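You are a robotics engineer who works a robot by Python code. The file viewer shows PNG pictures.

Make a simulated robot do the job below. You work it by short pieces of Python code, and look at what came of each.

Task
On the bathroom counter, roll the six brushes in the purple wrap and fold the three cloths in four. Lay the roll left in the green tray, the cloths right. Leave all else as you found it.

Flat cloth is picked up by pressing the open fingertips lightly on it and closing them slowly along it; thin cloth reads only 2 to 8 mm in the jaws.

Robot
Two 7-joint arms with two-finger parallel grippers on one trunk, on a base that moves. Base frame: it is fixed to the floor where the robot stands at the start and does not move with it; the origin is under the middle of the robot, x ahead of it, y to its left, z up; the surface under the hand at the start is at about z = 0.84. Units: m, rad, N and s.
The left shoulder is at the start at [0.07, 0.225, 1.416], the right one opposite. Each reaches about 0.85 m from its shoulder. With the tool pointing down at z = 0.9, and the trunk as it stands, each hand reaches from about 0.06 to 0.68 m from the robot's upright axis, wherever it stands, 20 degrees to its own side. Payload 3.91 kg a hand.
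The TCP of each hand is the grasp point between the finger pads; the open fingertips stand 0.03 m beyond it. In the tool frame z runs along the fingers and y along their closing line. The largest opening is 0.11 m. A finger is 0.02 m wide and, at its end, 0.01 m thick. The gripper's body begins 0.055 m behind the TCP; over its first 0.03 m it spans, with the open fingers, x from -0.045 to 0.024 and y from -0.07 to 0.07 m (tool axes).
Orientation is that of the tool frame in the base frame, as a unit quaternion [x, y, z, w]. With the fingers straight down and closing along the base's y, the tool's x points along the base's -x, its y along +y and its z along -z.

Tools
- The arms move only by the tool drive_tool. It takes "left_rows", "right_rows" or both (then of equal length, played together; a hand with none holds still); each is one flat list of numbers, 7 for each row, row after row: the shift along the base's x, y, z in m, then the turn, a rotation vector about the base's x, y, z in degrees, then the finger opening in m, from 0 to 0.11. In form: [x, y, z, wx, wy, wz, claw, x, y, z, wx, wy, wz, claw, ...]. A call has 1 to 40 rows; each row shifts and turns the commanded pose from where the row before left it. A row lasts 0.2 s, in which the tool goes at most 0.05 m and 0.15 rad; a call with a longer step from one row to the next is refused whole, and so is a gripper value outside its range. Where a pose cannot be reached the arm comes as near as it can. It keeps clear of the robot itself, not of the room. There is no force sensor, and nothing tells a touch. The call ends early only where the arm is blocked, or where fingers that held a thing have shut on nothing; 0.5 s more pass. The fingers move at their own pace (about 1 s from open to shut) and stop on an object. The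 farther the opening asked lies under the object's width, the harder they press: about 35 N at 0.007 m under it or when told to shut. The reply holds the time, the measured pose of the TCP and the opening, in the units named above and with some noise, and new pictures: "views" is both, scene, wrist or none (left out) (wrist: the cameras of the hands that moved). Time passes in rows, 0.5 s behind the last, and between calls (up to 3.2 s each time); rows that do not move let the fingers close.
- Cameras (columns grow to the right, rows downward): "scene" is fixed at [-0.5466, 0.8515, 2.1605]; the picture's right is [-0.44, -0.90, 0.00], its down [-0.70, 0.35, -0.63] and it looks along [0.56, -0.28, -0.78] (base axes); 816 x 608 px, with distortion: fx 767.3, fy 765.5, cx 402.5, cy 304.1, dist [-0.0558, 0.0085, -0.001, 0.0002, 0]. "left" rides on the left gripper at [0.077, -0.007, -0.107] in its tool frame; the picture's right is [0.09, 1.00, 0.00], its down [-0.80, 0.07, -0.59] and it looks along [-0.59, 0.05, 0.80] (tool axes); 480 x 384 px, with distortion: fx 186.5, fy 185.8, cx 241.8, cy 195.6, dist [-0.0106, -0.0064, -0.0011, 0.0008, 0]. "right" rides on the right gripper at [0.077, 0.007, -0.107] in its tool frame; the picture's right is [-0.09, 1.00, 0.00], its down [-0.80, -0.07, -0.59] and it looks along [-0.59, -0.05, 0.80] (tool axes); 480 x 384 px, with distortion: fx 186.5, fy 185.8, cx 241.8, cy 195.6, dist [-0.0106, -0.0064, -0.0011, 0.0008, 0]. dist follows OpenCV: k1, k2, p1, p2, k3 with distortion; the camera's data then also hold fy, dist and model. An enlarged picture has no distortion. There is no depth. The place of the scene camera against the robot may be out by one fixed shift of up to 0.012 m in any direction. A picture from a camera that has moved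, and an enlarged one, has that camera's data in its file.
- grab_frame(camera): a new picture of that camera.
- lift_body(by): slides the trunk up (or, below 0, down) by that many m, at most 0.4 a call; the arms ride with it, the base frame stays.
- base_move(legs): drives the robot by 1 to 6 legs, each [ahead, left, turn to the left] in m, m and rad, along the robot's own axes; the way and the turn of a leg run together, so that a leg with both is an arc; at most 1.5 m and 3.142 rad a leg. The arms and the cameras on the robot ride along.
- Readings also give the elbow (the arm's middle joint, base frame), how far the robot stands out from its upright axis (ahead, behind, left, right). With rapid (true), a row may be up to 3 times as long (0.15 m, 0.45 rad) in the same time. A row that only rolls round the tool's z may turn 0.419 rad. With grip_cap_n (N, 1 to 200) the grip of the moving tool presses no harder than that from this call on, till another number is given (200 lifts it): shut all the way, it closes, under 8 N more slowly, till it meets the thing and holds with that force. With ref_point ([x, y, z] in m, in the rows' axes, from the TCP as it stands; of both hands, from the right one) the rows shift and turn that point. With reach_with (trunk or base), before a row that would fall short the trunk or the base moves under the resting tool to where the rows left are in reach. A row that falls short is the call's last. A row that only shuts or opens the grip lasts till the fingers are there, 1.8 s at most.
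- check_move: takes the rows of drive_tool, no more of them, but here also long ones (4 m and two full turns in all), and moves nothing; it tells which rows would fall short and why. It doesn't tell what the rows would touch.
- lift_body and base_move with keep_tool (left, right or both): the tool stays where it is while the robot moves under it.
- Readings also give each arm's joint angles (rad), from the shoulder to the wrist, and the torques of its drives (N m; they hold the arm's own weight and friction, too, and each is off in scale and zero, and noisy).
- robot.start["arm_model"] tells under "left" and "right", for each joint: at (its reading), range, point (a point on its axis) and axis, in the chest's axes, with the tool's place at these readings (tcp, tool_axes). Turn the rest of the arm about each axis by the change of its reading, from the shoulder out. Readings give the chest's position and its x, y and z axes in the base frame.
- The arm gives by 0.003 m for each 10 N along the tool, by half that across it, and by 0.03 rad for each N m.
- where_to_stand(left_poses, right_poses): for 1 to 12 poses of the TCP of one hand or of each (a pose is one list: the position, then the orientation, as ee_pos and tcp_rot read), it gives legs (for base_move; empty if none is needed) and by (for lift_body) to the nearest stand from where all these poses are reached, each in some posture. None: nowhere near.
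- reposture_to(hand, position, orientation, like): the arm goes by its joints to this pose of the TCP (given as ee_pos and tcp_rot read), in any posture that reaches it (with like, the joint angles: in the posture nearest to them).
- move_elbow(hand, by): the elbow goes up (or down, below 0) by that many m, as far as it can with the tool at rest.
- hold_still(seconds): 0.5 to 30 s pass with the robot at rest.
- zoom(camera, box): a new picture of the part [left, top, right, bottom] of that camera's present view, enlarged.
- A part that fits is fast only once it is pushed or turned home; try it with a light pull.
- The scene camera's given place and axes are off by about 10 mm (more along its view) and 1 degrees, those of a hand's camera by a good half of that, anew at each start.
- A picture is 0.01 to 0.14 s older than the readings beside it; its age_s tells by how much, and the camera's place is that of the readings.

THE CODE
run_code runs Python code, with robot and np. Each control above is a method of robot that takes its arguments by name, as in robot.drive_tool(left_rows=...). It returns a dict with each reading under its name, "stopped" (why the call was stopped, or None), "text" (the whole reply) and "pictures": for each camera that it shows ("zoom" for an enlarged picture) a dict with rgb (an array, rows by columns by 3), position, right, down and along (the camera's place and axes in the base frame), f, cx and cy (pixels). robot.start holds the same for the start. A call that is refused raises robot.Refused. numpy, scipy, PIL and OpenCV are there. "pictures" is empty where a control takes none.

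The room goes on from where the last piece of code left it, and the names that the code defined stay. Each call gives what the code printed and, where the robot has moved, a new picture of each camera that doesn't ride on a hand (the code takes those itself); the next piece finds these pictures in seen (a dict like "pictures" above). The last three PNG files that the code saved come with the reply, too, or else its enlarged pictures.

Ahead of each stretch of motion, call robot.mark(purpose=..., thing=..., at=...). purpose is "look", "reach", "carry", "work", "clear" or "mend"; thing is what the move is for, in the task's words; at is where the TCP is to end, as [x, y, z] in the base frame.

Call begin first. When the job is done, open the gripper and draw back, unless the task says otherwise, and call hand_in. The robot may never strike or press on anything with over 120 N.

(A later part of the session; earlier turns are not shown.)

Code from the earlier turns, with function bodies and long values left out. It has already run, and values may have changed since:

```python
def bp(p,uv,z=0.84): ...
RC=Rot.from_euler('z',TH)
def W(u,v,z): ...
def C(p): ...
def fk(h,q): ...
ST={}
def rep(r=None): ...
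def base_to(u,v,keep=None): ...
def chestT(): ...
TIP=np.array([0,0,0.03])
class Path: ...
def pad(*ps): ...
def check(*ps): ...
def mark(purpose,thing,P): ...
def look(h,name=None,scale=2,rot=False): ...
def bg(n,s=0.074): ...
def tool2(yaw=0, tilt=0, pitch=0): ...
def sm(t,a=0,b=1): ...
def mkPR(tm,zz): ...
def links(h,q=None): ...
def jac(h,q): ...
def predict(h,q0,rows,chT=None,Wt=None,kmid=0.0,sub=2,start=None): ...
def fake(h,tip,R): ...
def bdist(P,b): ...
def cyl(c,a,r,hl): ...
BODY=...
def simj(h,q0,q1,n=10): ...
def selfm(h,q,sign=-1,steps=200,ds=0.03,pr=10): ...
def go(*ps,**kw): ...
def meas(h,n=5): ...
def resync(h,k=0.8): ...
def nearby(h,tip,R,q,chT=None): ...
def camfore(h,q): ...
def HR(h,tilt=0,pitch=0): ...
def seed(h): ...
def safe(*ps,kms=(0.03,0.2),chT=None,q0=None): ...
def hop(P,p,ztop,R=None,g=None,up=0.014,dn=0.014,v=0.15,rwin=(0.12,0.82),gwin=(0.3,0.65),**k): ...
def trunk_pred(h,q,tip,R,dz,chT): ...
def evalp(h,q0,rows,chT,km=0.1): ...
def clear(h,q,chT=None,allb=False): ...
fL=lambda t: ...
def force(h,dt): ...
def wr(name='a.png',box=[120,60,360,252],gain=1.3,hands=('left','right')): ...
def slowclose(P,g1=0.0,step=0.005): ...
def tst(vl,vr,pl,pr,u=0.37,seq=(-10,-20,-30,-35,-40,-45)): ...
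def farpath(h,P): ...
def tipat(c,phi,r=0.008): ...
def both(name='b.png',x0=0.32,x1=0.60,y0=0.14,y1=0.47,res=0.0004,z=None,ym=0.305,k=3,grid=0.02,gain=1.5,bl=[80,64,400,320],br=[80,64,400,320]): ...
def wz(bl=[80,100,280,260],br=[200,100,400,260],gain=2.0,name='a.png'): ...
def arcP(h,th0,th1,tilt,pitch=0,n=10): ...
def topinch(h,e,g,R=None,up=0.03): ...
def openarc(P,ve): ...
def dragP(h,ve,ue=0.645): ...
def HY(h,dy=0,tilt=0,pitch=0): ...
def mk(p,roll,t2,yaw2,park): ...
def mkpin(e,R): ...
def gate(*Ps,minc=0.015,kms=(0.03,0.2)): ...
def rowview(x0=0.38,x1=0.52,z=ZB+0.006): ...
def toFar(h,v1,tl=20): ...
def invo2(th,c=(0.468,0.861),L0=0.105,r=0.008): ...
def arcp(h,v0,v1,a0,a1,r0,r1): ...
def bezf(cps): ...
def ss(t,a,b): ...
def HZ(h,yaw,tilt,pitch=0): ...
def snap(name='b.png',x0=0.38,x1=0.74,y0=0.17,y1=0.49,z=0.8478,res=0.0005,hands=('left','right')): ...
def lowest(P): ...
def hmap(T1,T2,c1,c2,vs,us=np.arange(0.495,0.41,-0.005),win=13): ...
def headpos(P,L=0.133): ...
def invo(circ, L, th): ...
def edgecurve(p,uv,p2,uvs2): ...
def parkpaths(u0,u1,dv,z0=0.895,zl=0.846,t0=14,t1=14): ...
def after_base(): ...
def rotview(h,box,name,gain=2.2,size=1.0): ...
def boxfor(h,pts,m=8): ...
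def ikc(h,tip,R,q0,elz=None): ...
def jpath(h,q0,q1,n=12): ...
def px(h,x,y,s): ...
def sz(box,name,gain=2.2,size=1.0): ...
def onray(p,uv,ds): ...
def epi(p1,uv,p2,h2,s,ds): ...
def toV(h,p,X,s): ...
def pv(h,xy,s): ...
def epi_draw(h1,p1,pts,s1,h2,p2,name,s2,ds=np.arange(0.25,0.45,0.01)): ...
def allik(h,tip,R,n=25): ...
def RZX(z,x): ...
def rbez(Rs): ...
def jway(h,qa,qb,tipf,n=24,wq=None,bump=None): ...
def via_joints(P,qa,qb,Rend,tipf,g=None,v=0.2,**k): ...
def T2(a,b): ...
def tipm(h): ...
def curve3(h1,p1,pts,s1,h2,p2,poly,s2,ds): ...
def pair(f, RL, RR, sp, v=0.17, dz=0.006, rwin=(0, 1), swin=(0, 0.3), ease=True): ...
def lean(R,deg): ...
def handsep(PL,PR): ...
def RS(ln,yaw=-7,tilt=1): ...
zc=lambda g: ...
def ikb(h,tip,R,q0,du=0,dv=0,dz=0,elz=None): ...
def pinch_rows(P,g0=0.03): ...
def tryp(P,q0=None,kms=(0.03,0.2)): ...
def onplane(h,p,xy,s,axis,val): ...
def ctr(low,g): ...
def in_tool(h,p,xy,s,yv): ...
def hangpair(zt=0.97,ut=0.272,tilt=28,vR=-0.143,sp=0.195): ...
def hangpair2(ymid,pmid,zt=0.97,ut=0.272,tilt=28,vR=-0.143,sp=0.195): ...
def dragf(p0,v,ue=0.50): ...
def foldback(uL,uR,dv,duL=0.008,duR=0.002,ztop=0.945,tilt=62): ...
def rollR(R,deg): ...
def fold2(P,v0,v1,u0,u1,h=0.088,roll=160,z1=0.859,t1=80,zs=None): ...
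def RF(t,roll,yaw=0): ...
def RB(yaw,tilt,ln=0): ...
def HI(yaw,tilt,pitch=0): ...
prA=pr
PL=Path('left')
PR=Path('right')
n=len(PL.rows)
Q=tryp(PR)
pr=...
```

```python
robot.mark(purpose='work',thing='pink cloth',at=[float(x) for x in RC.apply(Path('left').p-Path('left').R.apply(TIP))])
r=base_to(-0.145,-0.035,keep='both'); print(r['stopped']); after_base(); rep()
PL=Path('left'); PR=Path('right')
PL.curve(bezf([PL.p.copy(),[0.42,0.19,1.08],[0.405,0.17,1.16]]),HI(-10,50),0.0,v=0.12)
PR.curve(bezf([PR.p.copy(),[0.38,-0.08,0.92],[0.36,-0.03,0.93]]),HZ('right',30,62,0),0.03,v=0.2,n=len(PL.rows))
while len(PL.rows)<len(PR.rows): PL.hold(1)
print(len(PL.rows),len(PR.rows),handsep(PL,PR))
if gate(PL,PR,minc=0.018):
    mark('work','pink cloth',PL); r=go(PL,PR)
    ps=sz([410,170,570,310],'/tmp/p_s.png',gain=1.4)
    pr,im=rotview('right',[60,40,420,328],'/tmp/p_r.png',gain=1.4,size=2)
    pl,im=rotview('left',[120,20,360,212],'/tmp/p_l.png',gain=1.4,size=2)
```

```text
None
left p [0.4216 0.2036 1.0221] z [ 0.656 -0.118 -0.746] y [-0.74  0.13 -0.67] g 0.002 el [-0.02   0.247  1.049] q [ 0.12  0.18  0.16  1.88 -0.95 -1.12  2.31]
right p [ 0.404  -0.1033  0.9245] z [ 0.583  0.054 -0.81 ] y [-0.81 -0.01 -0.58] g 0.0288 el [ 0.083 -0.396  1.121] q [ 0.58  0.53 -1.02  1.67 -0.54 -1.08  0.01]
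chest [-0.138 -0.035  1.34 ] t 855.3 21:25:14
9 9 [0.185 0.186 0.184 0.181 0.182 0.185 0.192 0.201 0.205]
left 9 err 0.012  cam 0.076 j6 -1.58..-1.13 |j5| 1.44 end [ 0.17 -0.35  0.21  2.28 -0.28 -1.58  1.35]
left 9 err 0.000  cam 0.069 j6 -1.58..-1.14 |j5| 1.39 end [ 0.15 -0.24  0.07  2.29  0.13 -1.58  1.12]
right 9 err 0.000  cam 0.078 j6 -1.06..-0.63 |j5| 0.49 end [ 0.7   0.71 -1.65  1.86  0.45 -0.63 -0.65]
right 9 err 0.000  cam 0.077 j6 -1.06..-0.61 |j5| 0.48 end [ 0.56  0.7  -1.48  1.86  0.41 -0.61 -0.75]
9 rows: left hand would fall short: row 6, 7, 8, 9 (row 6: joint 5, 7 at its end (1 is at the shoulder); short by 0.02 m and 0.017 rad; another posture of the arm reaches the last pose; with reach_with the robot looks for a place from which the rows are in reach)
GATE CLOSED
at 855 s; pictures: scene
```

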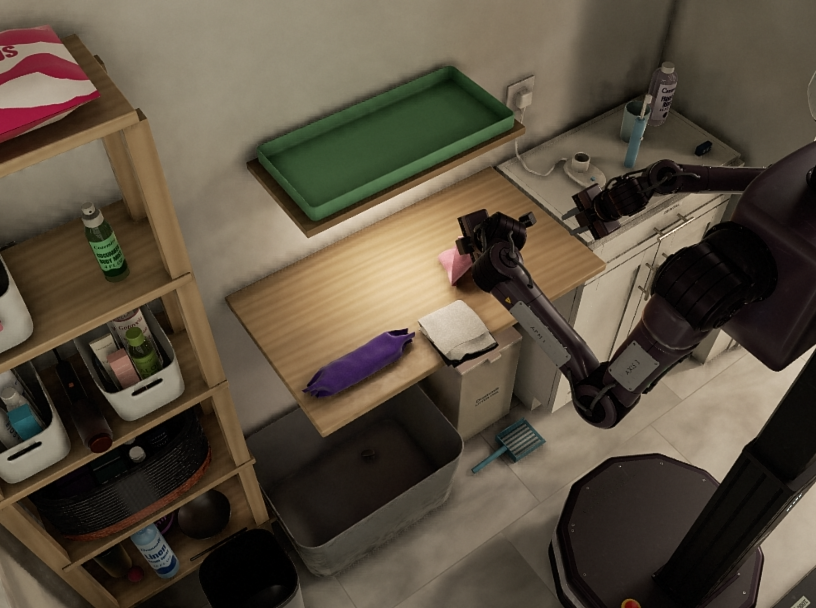

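```python
for yaw,tl in [(0,64),(5,66),(-10,70),(10,60)]:
    PL=Path('left'); PR=Path('right')
    PL.curve(bezf([PL.p.copy(),[0.42,0.19,1.08],[0.405,0.17,1.16]]),HI(yaw,tl),0.0,v=0.12,rwin=(0,0.8))
    PR.curve(bezf([PR.p.copy(),[0.38,-0.08,0.92],[0.36,-0.03,0.93]]),HZ('right',30,62,0),0.03,v=0.2,n=len(PL.rows))
    while len(PL.rows)<len(PR.rows): PL.hold(1)
    print(yaw,tl,len(PL.rows),len(PR.rows),handsep(PL,PR))
    if gate(PL,PR,minc=0.018):
        mark('work','pink cloth',PL); r=go(PL,PR)
        ps=sz([410,170,570,310],'/tmp/p_s.png',gain=1.4)
        pr,im=rotview('right',[60,40,420,328],'/tmp/p_r.png',gain=1.4,size=2)
        pl,im=rotview('left',[60,0,360,240],'/tmp/p_l.png',gain=1.4,size=2)
        break
```

```text
0 64 9 9 [0.183 0.181 0.174 0.165 0.159 0.155 0.157 0.166 0.171]
left 9 err 0.000  cam 0.081 j6 -1.16..-1.05 |j5| 0.92 end [-0.04  0.43 -0.13  2.36 -0.13 -1.16  2.14]
left 9 err 0.000  cam 0.081 j6 -1.16..-1.06 |j5| 0.91 end [-0.06  0.32 -0.13  2.36 -0.01 -1.16  1.93]
right 9 err 0.000  cam 0.078 j6 -1.06..-0.63 |j5| 0.49 end [ 0.7   0.71 -1.65  1.86  0.45 -0.63 -0.65]
right 9 err 0.000  cam 0.077 j6 -1.06..-0.61 |j5| 0.48 end [ 0.56  0.7  -1.48  1.86  0.41 -0.61 -0.75]
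9 rows: every row is in reach
["left joints allow a turn about the tool's z of: [6.283, -1.745]", "right joints allow a turn about the tool's z of: [4.712, -2.967]"]
left tip [0.405  0.1705 1.1605] err mm [0.1 0.4 0.5] deg [0.1 0.1 0.3] g 0.002 el [-0.06  0.33  1.07] q [-0.02  0.49 -0.16  2.37 -0.11 -1.18  2.18]
right tip [ 0.3602 -0.0303  0.9298] err mm [ 0.2 -0.3 -0.2] deg [-0. -0.  0.] g 0.0288 el [ 0.08 -0.44  1.16] q [ 0.71  0.72 -1.67  1.87  0.46 -0.63 -0.65]
rows 9 chest z 1.3397 clock 857.6 wall 11s 21:25
left clear 0.153 ('body', 'shelf')
right clear 0.079 ('body', 'counter')
at 858 s; pictures: scene, p_s.png, p_r.png, p_l.png
```

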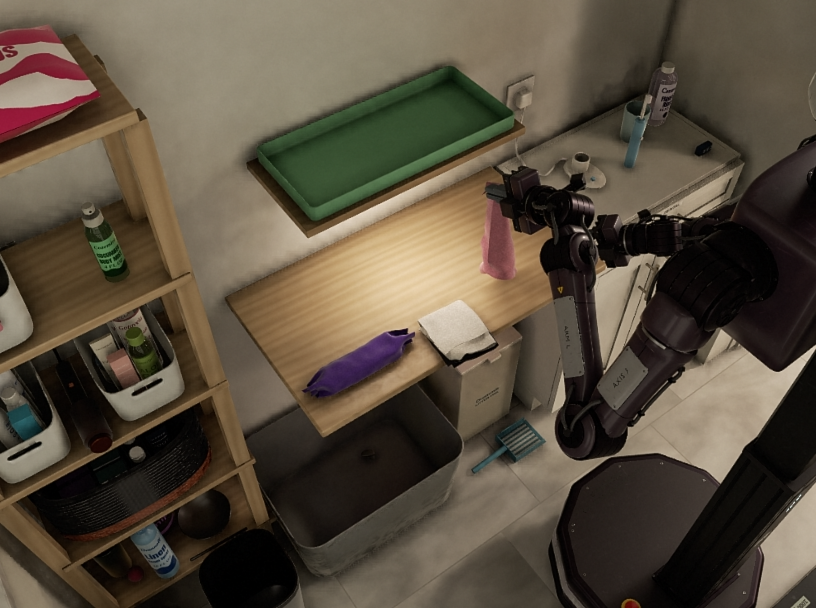

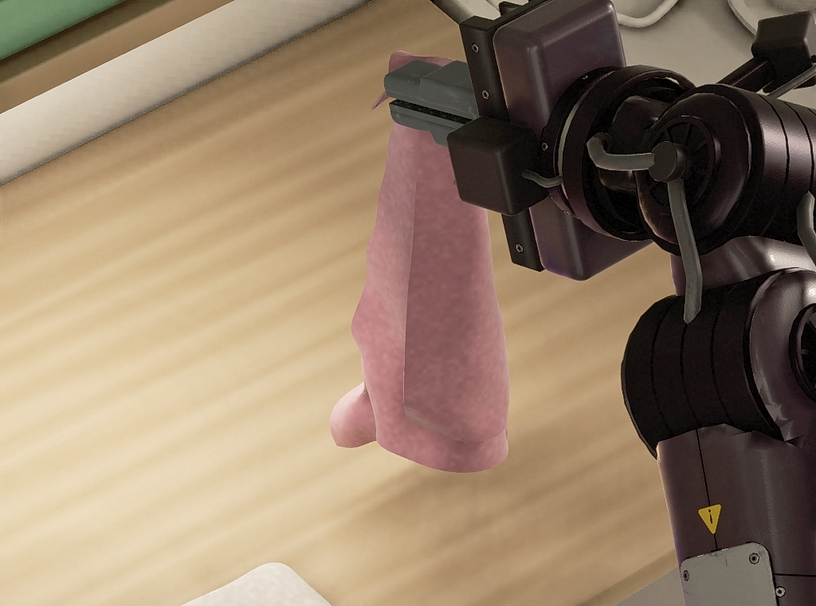

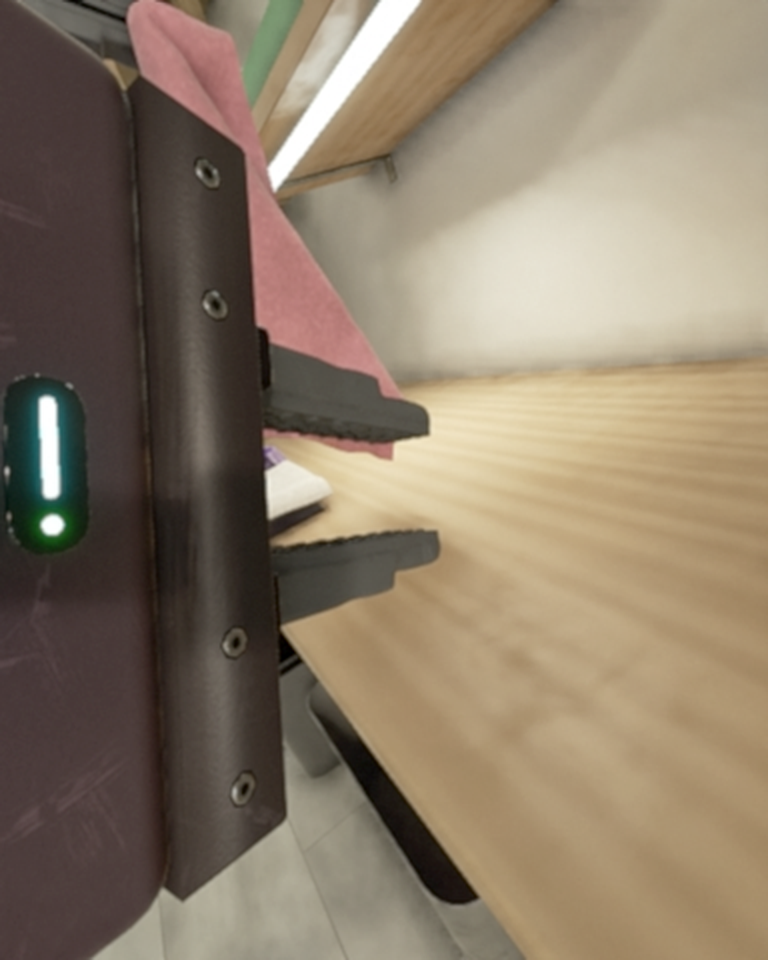

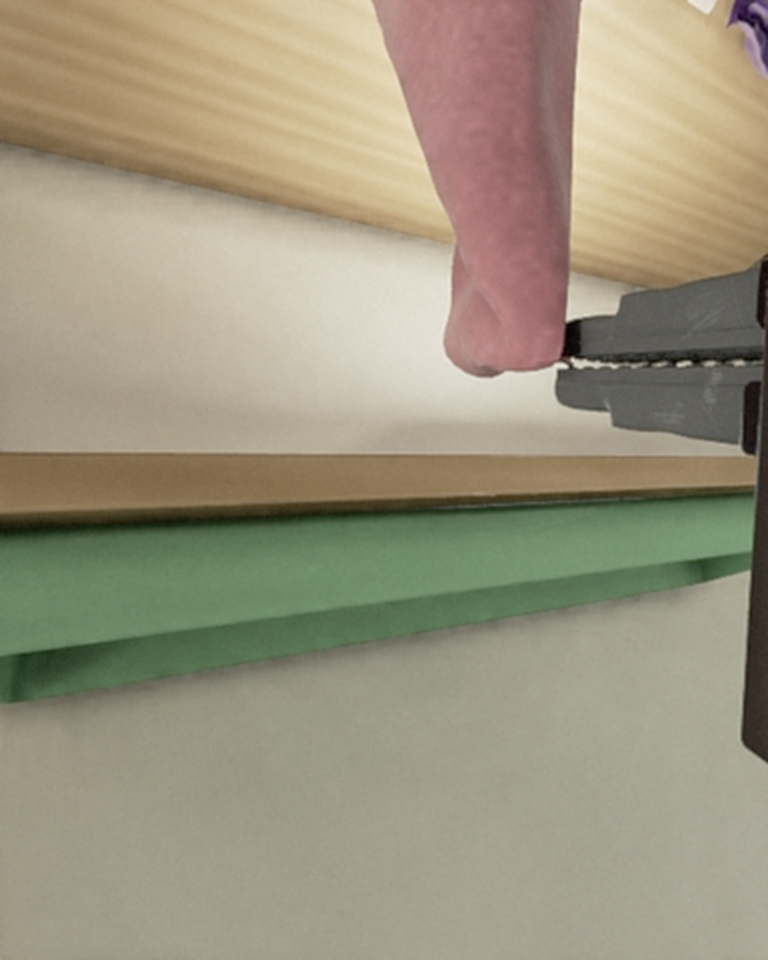

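```python
ps=sz([465,225,535,290],'/tmp/p_s.png',gain=1.3)
pl,im=rotview('left',[300,60,480,204],'/tmp/p_l.png',gain=1.5,size=2)
pr,im=rotview('right',[150,140,270,236],'/tmp/p_r.png',gain=1.5,size=2)
```

```text
at 863 s; pictures: p_s.png, p_l.png, p_r.png
```

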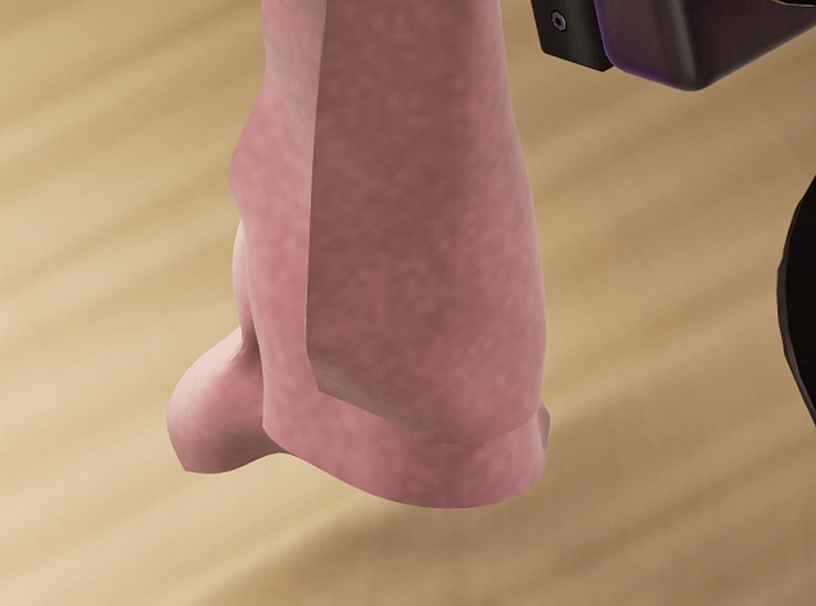

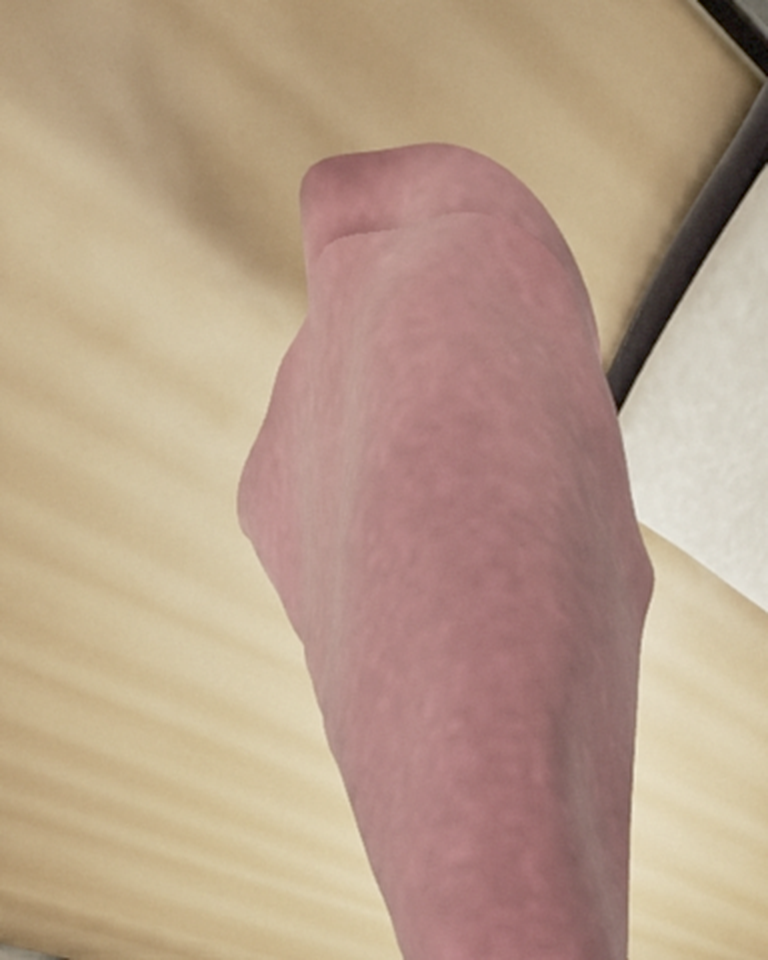

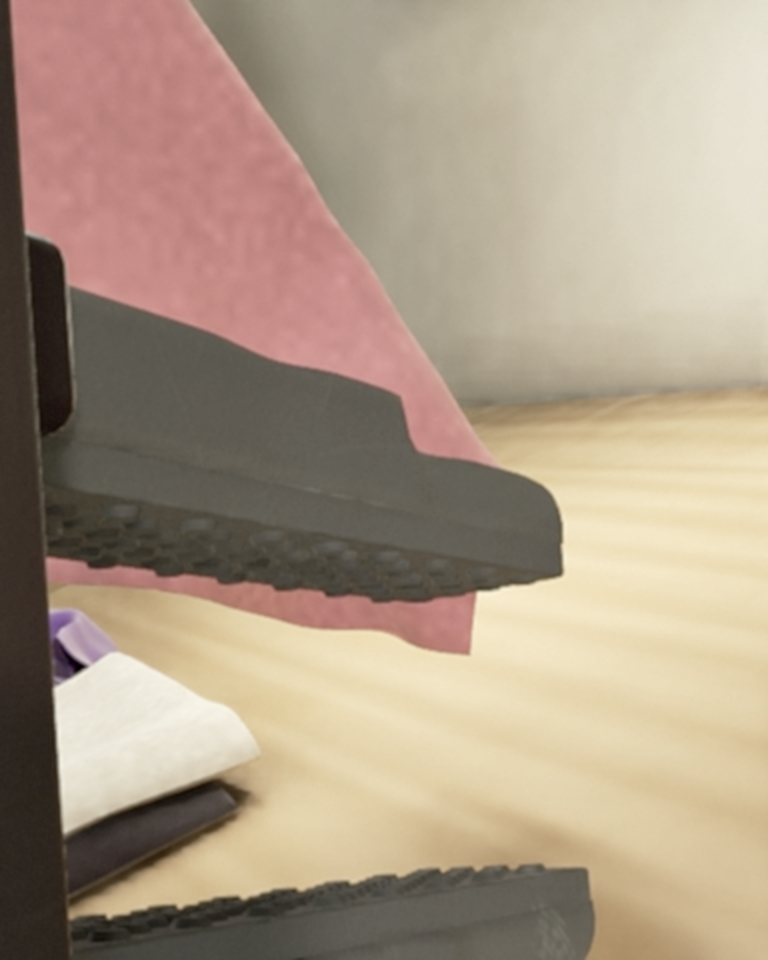

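```python
print('B',T2(('scene',ps,(185,470),1),('right',pr,(470,655),2)))
A=tipm('left')[0]; print('A',A)
for n,xy in [('T',(319,390)),('rim',(450,443)),('rim2',(445,508)),('edge',(308,340))]:
    print(n,[(np.round(C(bp(ps,xy,z)),3).tolist(),round(float(np.linalg.norm(C(bp(ps,xy,z))-A)),3)) for z in (0.90,0.92,0.94,0.96)])
print('rimR',T2(('scene',ps,(548,415),1),('left',pl,(310,170),2)))
for xy in [(430,145),(470,212),(560,250),(600,370)]: print(xy,[np.round(C(bp(pl,pv('left',xy,2),z)),3).tolist() for z in (0.90,0.92,0.94)])
```

```text
B (array([0.44901852, 0.14733846, 0.86901831]), np.float64(24.6))
A [0.40503381 0.17051611 1.16050795]
T [([0.422, 0.128, 0.9], 0.265), ([0.409, 0.14, 0.92], 0.242), ([0.396, 0.153, 0.94], 0.221), ([0.383, 0.166, 0.96], 0.202)]
rim [([0.391, 0.113, 0.9], 0.267), ([0.379, 0.126, 0.92], 0.246), ([0.366, 0.139, 0.94], 0.226), ([0.353, 0.152, 0.96], 0.208)]
rim2 [([0.377, 0.127, 0.9], 0.266), ([0.364, 0.14, 0.92], 0.246), ([0.352, 0.153, 0.94], 0.228), ([0.339, 0.165, 0.96], 0.211)]
edge [([0.436, 0.12, 0.9], 0.267), ([0.423, 0.133, 0.92], 0.244), ([0.41, 0.145, 0.94], 0.222), ([0.396, 0.158, 0.96], 0.201)]
rimR (array([0.36909755, 0.10777741, 0.92766065]), np.float64(6.1))
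(430, 145) [[0.36, 0.133, 0.9], [0.356, 0.13, 0.92], [0.351, 0.127, 0.94]]
(470, 212) [[0.366, 0.144, 0.9], [0.361, 0.141, 0.92], [0.356, 0.137, 0.94]]
(560, 250) [[0.36, 0.166, 0.9], [0.356, 0.161, 0.92], [0.351, 0.156, 0.94]]
(600, 370) [[0.376, 0.186, 0.9], [0.37, 0.18, 0.92], [0.365, 0.174, 0.94]]
at 863 s; pictures: none, as the robot has not moved
```

```python
PL=Path('left'); PR=Path('right')
PL.curve(bezf([PL.p.copy(),[0.39,0.09,1.17],[0.375,0.04,1.15]]),HI(45,58),0.0,v=0.12)
PL.hold(2)
PL.curve(bezf([PL.p.copy(),[0.39,0.06,1.03],[0.44,0.17,0.91],[0.49,0.195,0.875]]),HI(35,52),0.0,v=0.14,ease=(True,False))
PL.curve(bezf([PL.p.copy(),[0.52,0.21,0.865],[0.565,0.22,0.865]]),HI(0,50),0.0,v=0.1,ease=(False,True))
PR.curve(bezf([PR.p.copy(),[0.34,-0.10,0.93],[0.35,-0.15,0.92]]),HZ('right',10,40,0),0.03,v=0.2,n=6)
PR.hold(len(PL.rows)-len(PR.rows))
print(len(PL.rows),len(PR.rows),handsep(PL,PR))
if gate(PL,PR,minc=0.018):
    mark('work','pink cloth',PL); r=go(PL,PR)
    ps=sz([410,190,570,310],'/tmp/p_s.png',gain=1.4)
    pr,im=rotview('right',[60,40,420,328],'/tmp/p_r.png',gain=1.4,size=2)
```

```text
29 29 [0.167 0.158 0.15  0.143 0.132 0.106 0.087 0.081 0.081 0.081 0.072 0.058 0.046 0.041 0.047 0.048 0.057 0.064 0.08  0.089 0.104 0.12  0.135 0.159 0.186 0.213
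 0.23  0.245 0.253]
left 29 err 0.051 coun 0.026(body,r27) cam 0.081 j6 -2.01..-0.51 |j5| 0.72 end [ 0.57  0.57 -0.85  1.14 -0.13 -0.51  2.61]
left 29 err 0.072 coun 0.026(body,r27) cam 0.081 j6 -2.01..-0.55 |j5| 0.84 end [ 0.4   0.37 -0.43  1.14 -0.13 -0.55  2.18]
right 29 err 0.000  cam 0.079 j6 -1.01..-0.68 |j5| 0.42 end [ 0.53  0.87 -1.16  2.01 -0.35 -1.01 -0.08]
right 29 err 0.000  cam 0.078 j6 -1.03..-0.67 |j5| 0.41 end [ 0.39  0.83 -1.01  2.01 -0.31 -1.03 -0.22]
29 rows: left hand would fall short: row 6, 7, 8 (row 6: joint 6, 7 at its end (1 is at the shoulder); short by 0.016 m and 0.087 rad; another posture of the arm reaches the last pose; with reach_with the robot looks for a place from which the rows are in reach)
GATE CLOSED
at 863 s; pictures: scene
```

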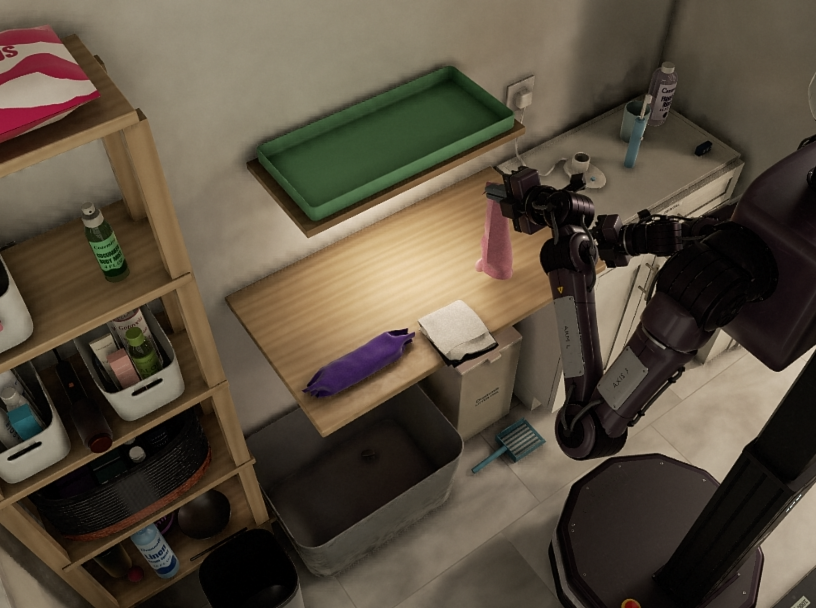

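```python
for yaw,v0 in [(25,0.08),(20,0.08),(15,0.08)]:
    PL=Path('left'); PR=Path('right')
    PL.curve(bezf([PL.p.copy(),[0.39,0.12,1.165],[0.37,v0,1.15]]),HI(yaw,66),0.0,v=0.1)
    PL.hold(2)
    PL.curve(bezf([PL.p.copy(),[0.385,v0+0.01,1.03],[0.47,0.17,0.92],[0.525,0.20,0.875]]),HI(yaw-5,54),0.0,v=0.14,ease=(True,False))
    PL.curve(bezf([PL.p.copy(),[0.555,0.21,0.865],[0.60,0.205,0.865]]),HI(-5,52),0.0,v=0.1,ease=(False,True))
    PR.curve(bezf([PR.p.copy(),[0.34,-0.10,0.93],[0.35,-0.13,0.92]]),HZ('right',10,45,0),0.03,v=0.2,n=6)
    PR.hold(len(PL.rows)-len(PR.rows))
    print(len(PL.rows),len(PR.rows),min(handsep(PL,PR)))
    if gate(PL,PR,minc=0.018):
        mark('work','pink cloth',PL); r=go(PL,PR)
        ps=sz([410,190,570,310],'/tmp/p_s.png',gain=1.4)
        pr,im=rotview('right',[60,40,420,328],'/tmp/p_r.png',gain=1.4,size=2)
        break
```

```text
27 27 0.053
left 27 err 0.000 coun 0.022(body,r25) cam 0.081 j6 -1.98..-0.34 |j5| 0.79 end [ 0.73  0.51 -1.03  0.94 -0.14 -0.34  2.68]
left 27 err 0.000 coun 0.022(body,r25) cam 0.081 j6 -1.97..-0.41 |j5| 0.89 end [ 0.54  0.34 -0.49  0.94 -0.18 -0.41  2.17]
right 27 err 0.000  cam 0.079 j6 -1.03..-0.67 |j5| 0.44 end [ 0.55  0.84 -1.32  2.01  0.03 -1.03 -0.32]
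right 27 err 0.000  cam 0.079 j6 -1.03..-0.66 |j5| 0.43 end [ 0.42  0.81 -1.19  2.01  0.07 -1.02 -0.45]
27 rows: every row is in reach
["left joints allow a turn about the tool's z of: [6.283, -1.92]", "right joints allow a turn about the tool's z of: [4.014, -4.014]"]
left tip [0.5999 0.2052 0.8652] err mm [-0.2  0.1  0.1] deg [ 0.  -0.1  0.2] g 0.002 el [0.1  0.31 1.13] q [ 0.63  0.47 -0.82  0.98 -0.15 -0.39  2.49]
right tip [ 0.3506 -0.1304  0.9203] err mm [ 0.5 -0.3  0.3] deg [-0.  -0.1 -0.1] g 0.0288 el [ 0.06 -0.48  1.18] q [ 0.65  0.87 -1.43  2.02  0.02 -1.03 -0.24]
rows 27 chest z 1.3393 clock 868.7 wall 25s 21:29
left clear 0.025 ('body', 'counter')
right clear 0.122 ('body', 'counter')
at 869 s; pictures: scene, p_s.png, p_r.png
```

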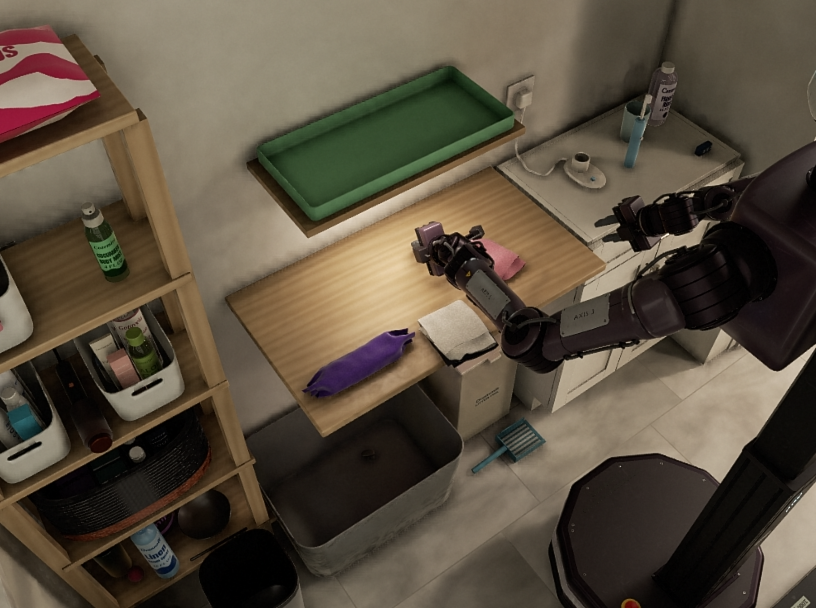

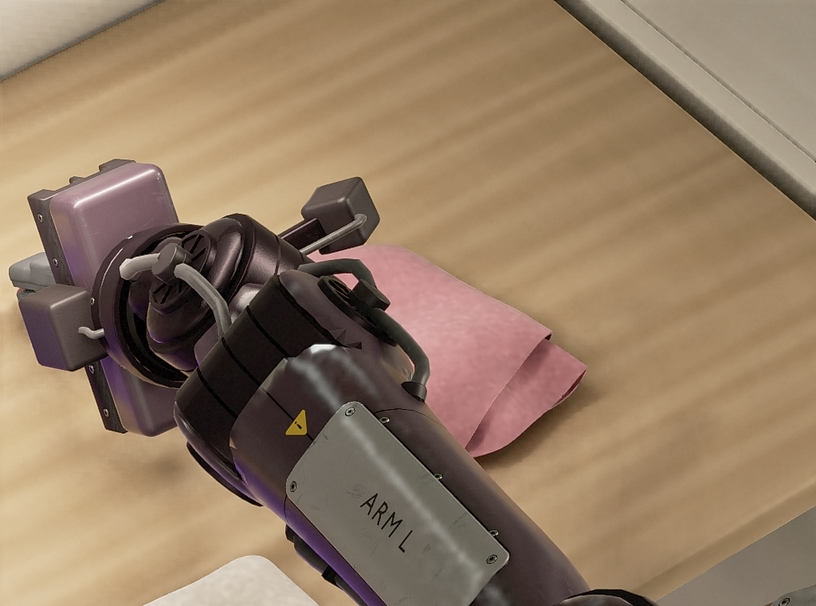

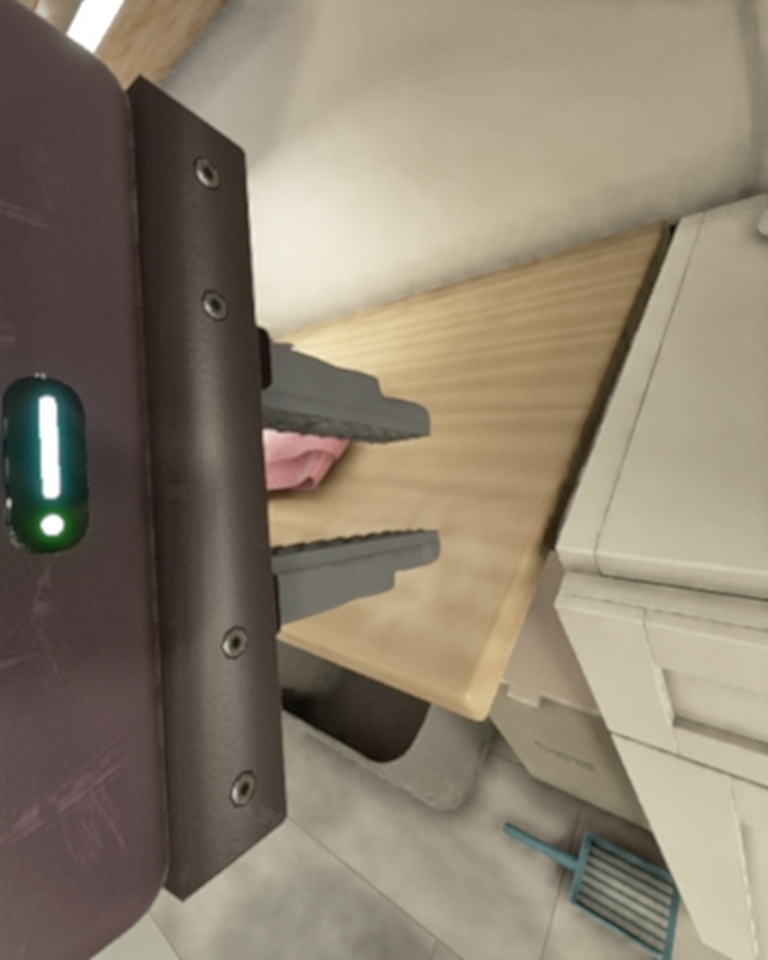

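```python
PR=Path('right'); PR.curve(bezf([PR.p.copy(),[0.35,0.0,0.91],[0.375,0.085,0.89]]),HZ('right',0,22,6),0.045,v=0.16)
PL=Path('left'); PL.hold(len(PR.rows)); print(handsep(PL,PR))
if gate(PR,minc=0.018):
    mark('reach','pink cloth',PR); r=go(PR)
    pr,im=rotview('right',[100,100,320,276],'/tmp/p_r.png',gain=1.4,size=2)
    pl,im=rotview('left',[260,0,480,176],'/tmp/p_l.png',gain=1.4,size=2)
```

```text
[0.237 0.213 0.187 0.16  0.135 0.11  0.087 0.063 0.053]
right 9 err 0.000  cam 0.069 j6 -1.32..-1.06 |j5| 0.52 end [ 0.52 -0.07 -0.88  1.28 -0.52 -1.32 -0.17]
right 9 err 0.000  cam 0.069 j6 -1.33..-1.06 |j5| 0.46 end [ 0.5  -0.08 -0.88  1.29 -0.45 -1.33 -0.24]
9 rows: every row is in reach
["right joints allow a turn about the tool's z of: [1.222, -4.712]"]
right tip [0.3748 0.085  0.8904] err mm [-0.3  0.1  0.3] deg [-0.  -0.1 -0.1] g 0.0449 el [ 0.09 -0.23  1.09] q [ 0.52 -0.06 -0.88  1.31 -0.54 -1.32 -0.15]
rows 9 chest z 1.3393 clock 871.0 wall 10s 21:29
right clear 0.109 ('body', 'counter')
at 871 s; pictures: scene, p_r.png, p_l.png
```

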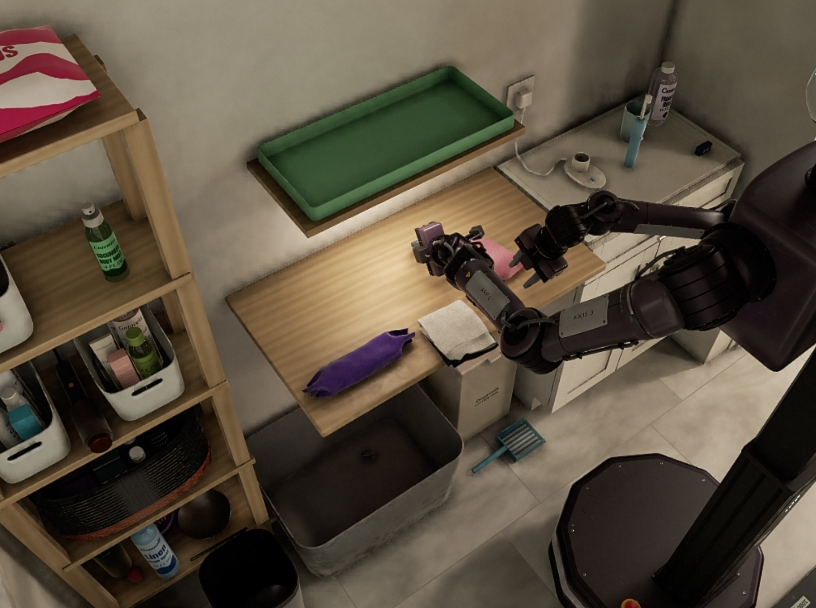

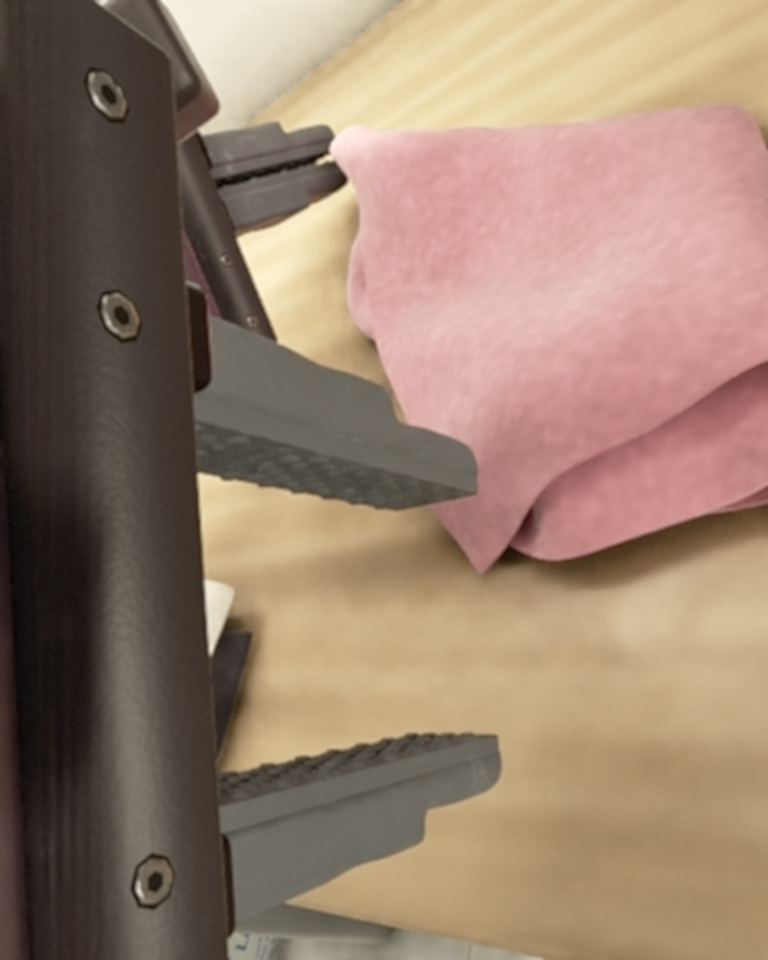

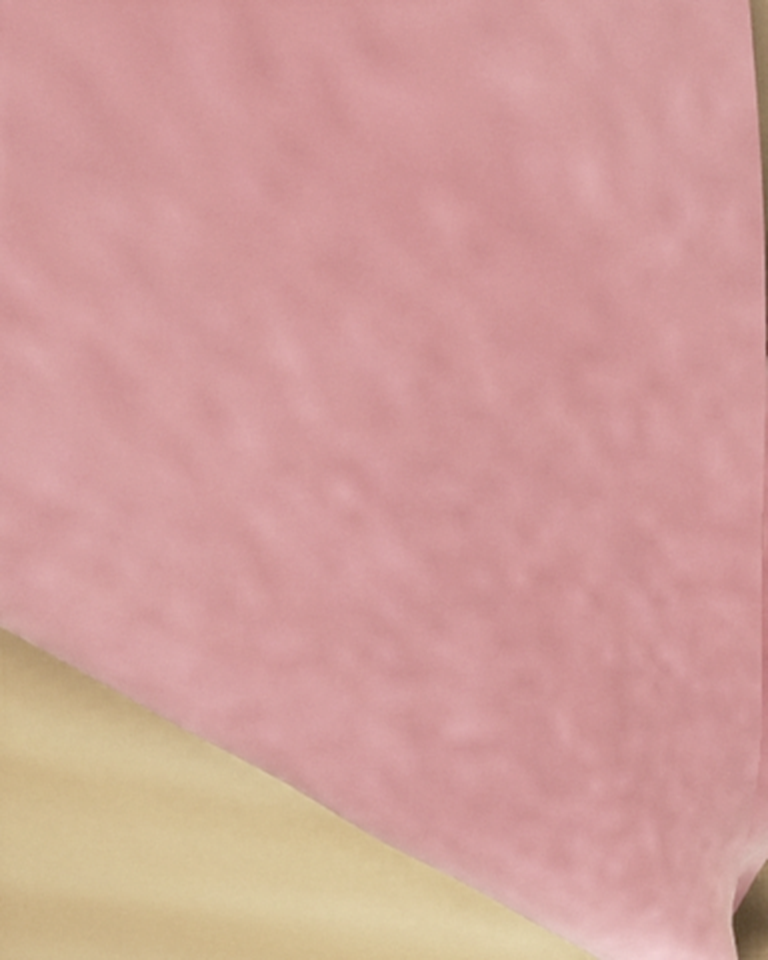

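```python
prA=pr
for xy in [(483,572),(440,510),(375,340),(510,548),(560,560),(540,490)]: print(xy,[np.round(C(bp(pr,pv('right',xy,2),z)),3).tolist() for z in (0.841,0.85,0.86)])
Tg=C(bp(pr,pv('right',(483,572),2),0.842))
PR=Path('right'); PR.line(Tg+[-0.018,-0.004,0.026],HZ('right',-25,25,3),0.05,v=0.08)
PL=Path('left'); PL.hold(len(PR.rows)); print(handsep(PL,PR))
def armsep(PLq,PRq):
    ch,Rc=chestT(); ts=np.linspace(0,1,15)[:,None]; S=[]
    for h,q in (('left',PLq),('right',PRq)):
        a,b,pts,ax=fk(h,np.array(q)); P=pts@Rc.T+ch; a=Rc@a+ch; b=Rc@b
        X=np.vstack([P[3]+(P[4]-P[3])*ts,P[4][None],P[5][None],P[6][None]]); B=BODY@b.T+a
        S.append((np.vstack([X,B]),np.r_[np.full(len(X),0.052),np.zeros(len(B))]))
    D=np.linalg.norm(S[0][0][:,None]-S[1][0][None],axis=2)-S[0][1][:,None]-S[1][1][None]
    return round(float(D.min()),3)
Q=tryp(PR,kms=(0.1,)); print('armsep',[armsep(ST['left_joint angles'],q) for q in Q])
```

```text
(483, 572) [[0.412, 0.114, 0.841], [0.407, 0.107, 0.85], [0.401, 0.1, 0.86]]
(440, 510) [[0.435, 0.133, 0.841], [0.429, 0.125, 0.85], [0.422, 0.117, 0.86]]
(375, 340) [[0.516, 0.177, 0.841], [0.506, 0.167, 0.85], [0.494, 0.156, 0.86]]
(510, 548) [[0.418, 0.106, 0.841], [0.412, 0.1, 0.85], [0.407, 0.093, 0.86]]
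(560, 560) [[0.412, 0.09, 0.841], [0.407, 0.085, 0.85], [0.401, 0.079, 0.86]]
(540, 490) [[0.434, 0.099, 0.841], [0.428, 0.093, 0.85], [0.421, 0.086, 0.86]]
[0.052 0.046 0.041 0.028 0.019]
right 5 err 0.000  cam 0.066 j6 -1.38..-1.32 |j5| 0.48 [ 0.67 -0.28 -1.08  0.9  -0.16 -1.38  0.08] el [ 0.11 -0.16  1.12]
armsep [0.043, 0.039, 0.034, 0.024, 0.016]
at 871 s; pictures: none, as the robot has not moved
```

```python
PR=Path('right'); PR.line(Tg+[-0.018,-0.004,0.026],HZ('right',-20,22,3),0.05,v=0.08); PR.line(Tg+[0.008,-0.003,-0.002],HZ('right',-20,10,0),0.03,v=0.08)
QR=tryp(PR,kms=(0.1,)); check(PR)
for p_,R_,n in [((0.575,0.225,0.88),HI(-25,48),'a'),((0.56,0.24,0.89),HI(-30,45),'b'),((0.56,0.24,0.89),rollR(HI(-25,48),40),'c'),((0.56,0.24,0.89),rollR(HI(-25,48),-40),'d'),((0.55,0.25,0.88),HI(-20,35,15),'e')]:
    PL=Path('left'); PL.line(p_,R_,v=0.1); QL=tryp(PL,kms=(0.1,)); print(n,[armsep(QL[-1],q) for q in QR])
```

```text
right 8 err 0.068  cam 0.067 j6 -1.36..-1.30 |j5| 0.48 [ 0.64 -0.4  -0.84  0.82 -0.12 -1.36 -0.34] el [ 0.1  -0.13  1.13]
8 rows: right hand would fall short: row 4, 6, 7, 8 (row 4: the arm would meet the robot's body; short by 0.006 m and 0.052 rad; no clear posture reaches the last pose from here; it does with the base 0.071 m ahead and 0.071 to the left; it does with the tool turned by [0.506, -0.105, 0.087] rad about the base axes; with reach_with the robot looks for a place from which the rows are in reach)
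left 4 err 0.000 coun 0.026(body,r1) cam 0.081 j6 -0.34..-0.16 |j5| 0.57 [ 0.67  0.57 -0.68  0.94 -0.57 -0.16  2.29] el [0.1  0.34 1.15]
a [0.063, 0.057, 0.047, 0.042, 0.039, 0.031, 0.026, 0.012]
left 5 err 0.000 coun 0.027(body,r1) cam 0.081 j6 -0.35..-0.14 |j5| 0.71 [ 0.69  0.62 -0.66  0.95 -0.71 -0.14  2.26] el [0.1  0.35 1.16]
b [0.075, 0.066, 0.059, 0.056, 0.052, 0.05, 0.044, 0.023]
left 9 err 0.000 coun 0.023(body,r1) cam 0.081 j6 -0.36..-0.12 |j5| 0.54 [ 0.67  0.69 -0.8   1.06 -0.54 -0.12  1.73] el [0.09 0.37 1.16]
c [0.098, 0.083, 0.069, 0.06, 0.055, 0.05, 0.047, 0.03]
left 6 err 0.000 coun 0.024(body,r1) cam 0.081 j6 -0.38..-0.32 |j5| 0.69 [ 0.51  0.49 -0.29  1.02 -0.69 -0.32  2.75] el [0.07 0.33 1.12]
d [0.078, 0.069, 0.062, 0.057, 0.052, 0.046, 0.04, 0.021]
left 6 err 0.000 shel 0.028(j5,r6) coun 0.027(body,r1) cam 0.081 j6 -0.36..-0.10 |j5| 1.01 [ 0.93  0.49 -0.64  0.49 -1.01 -0.1   2.21] el [0.15 0.32 1.19]
e [0.103, 0.096, 0.09, 0.085, 0.082, 0.075, 0.067, 0.045]
at 871 s; pictures: scene
```

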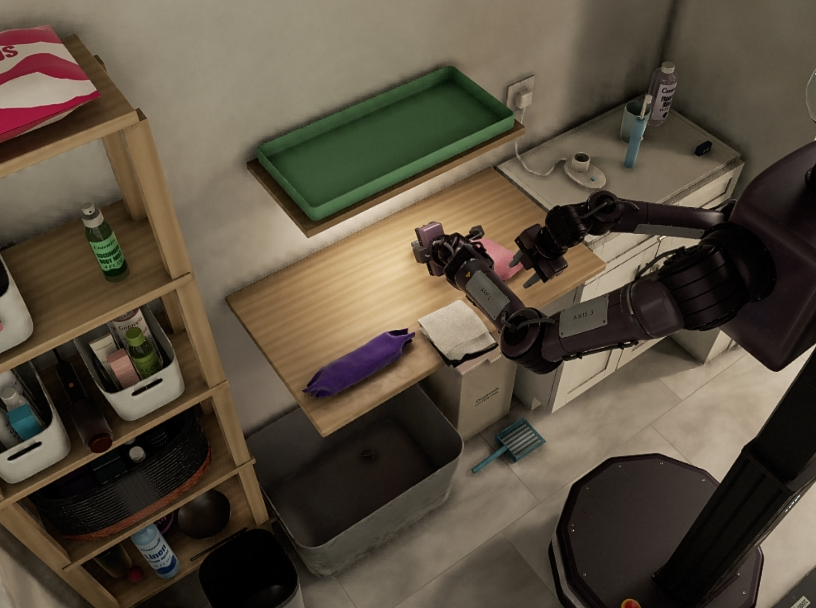

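```python
robot.mark(purpose='reach',thing='pink cloth',at=[float(x) for x in W(0.40,0.11,0.895)])
r=base_to(-0.10,0.10,keep='both'); print(r['stopped']); after_base(); rep()
PL=Path('left'); PL.line((0.572,0.238,0.885),HI(-28,46,4),v=0.08)
PR=Path('right'); PR.line(Tg+[-0.018,-0.002,0.026],HZ('right',-25,24,3),0.05,v=0.08,n=len(PL.rows))
while len(PL.rows)<len(PR.rows): PL.hold(1)
QL=tryp(PL,kms=(0.1,)); QR=tryp(PR,kms=(0.1,)); print([armsep(a,b) for a,b in zip(QL,QR)])
if gate(PL,PR,minc=0.018):
    mark('reach','pink cloth',PR); r=go(PL,PR)
    pr,im=rotview('right',[160,100,320,228],'/tmp/p_r.png',gain=1.4,size=2)
    ps=sz([450,225,530,285],'/tmp/p_s.png',gain=1.4)
```

```text
None
left p [0.5759 0.2021 0.8839] z [ 0.787 -0.065 -0.614] y [-0.61  0.05 -0.79] g 0.002 el [0.134 0.406 1.102] q [ 0.56  0.34 -0.96  1.17  0.08 -0.64  2.46]
right p [0.364  0.0764 0.9175] z [ 0.376  0.105 -0.921] y [-0.93  0.   -0.38] g 0.0449 el [ 0.045 -0.183  1.053] q [ 0.19  0.22 -0.61  1.77 -0.75 -1.36 -0.18]
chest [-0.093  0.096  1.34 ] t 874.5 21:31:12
left 5 err 0.000 coun 0.026(body,r1) cam 0.081 j6 -0.60..-0.35 |j5| 0.61 [ 0.54  0.5  -0.64  1.21 -0.61 -0.35  2.34] el [0.12 0.45 1.12]
right 5 err 0.000  cam 0.059 j6 -1.50..-1.37 |j5| 0.68 [ 0.42  0.14 -0.96  1.51 -0.31 -1.5   0.11] el [ 0.11 -0.16  1.07]
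[0.054, 0.044, 0.055, 0.061, 0.066]
left 5 err 0.000 coun 0.026(body,r1) cam 0.081 j6 -0.60..-0.31 |j5| 0.57 end [ 0.59  0.55 -0.76  1.22 -0.57 -0.31  2.42]
left 5 err 0.000 coun 0.026(body,r1) cam 0.081 j6 -0.60..-0.41 |j5| 0.64 end [ 0.49  0.44 -0.51  1.2  -0.64 -0.41  2.23]
right 5 err 0.000  cam 0.060 j6 -1.50..-1.37 |j5| 0.68 end [ 0.42  0.14 -0.96  1.51 -0.34 -1.5   0.13]
right 5 err 0.000  cam 0.059 j6 -1.50..-1.37 |j5| 0.67 end [ 0.42  0.14 -0.97  1.51 -0.28 -1.5   0.07]
5 rows: every row is in reach
["left joints allow a turn about the tool's z of: [6.283, -1.571]", "right joints allow a turn about the tool's z of: [3.316, -5.236]"]
left tip [0.5717 0.2387 0.8854] err mm [-0.4  0.6  0.3] deg [ 0.1 -0.3  0.1] g 0.002 el [0.13 0.47 1.14] q [ 0.61  0.58 -0.81  1.25 -0.55 -0.31  2.47]
right tip [0.393  0.111  0.8682] err mm [0.  0.3 0.1] deg [-0.3 -0.1 -0.1] g 0.0508 el [ 0.11 -0.16  1.07] q [ 0.42  0.15 -0.96  1.52 -0.35 -1.51  0.15]
rows 5 chest z 1.3398 clock 876.0 wall 8s 21:31
left clear 0.055 ('body', 'counter')
right clear 0.080 ('body', 'counter')
at 876 s; pictures: scene, p_r.png, p_s.png
```

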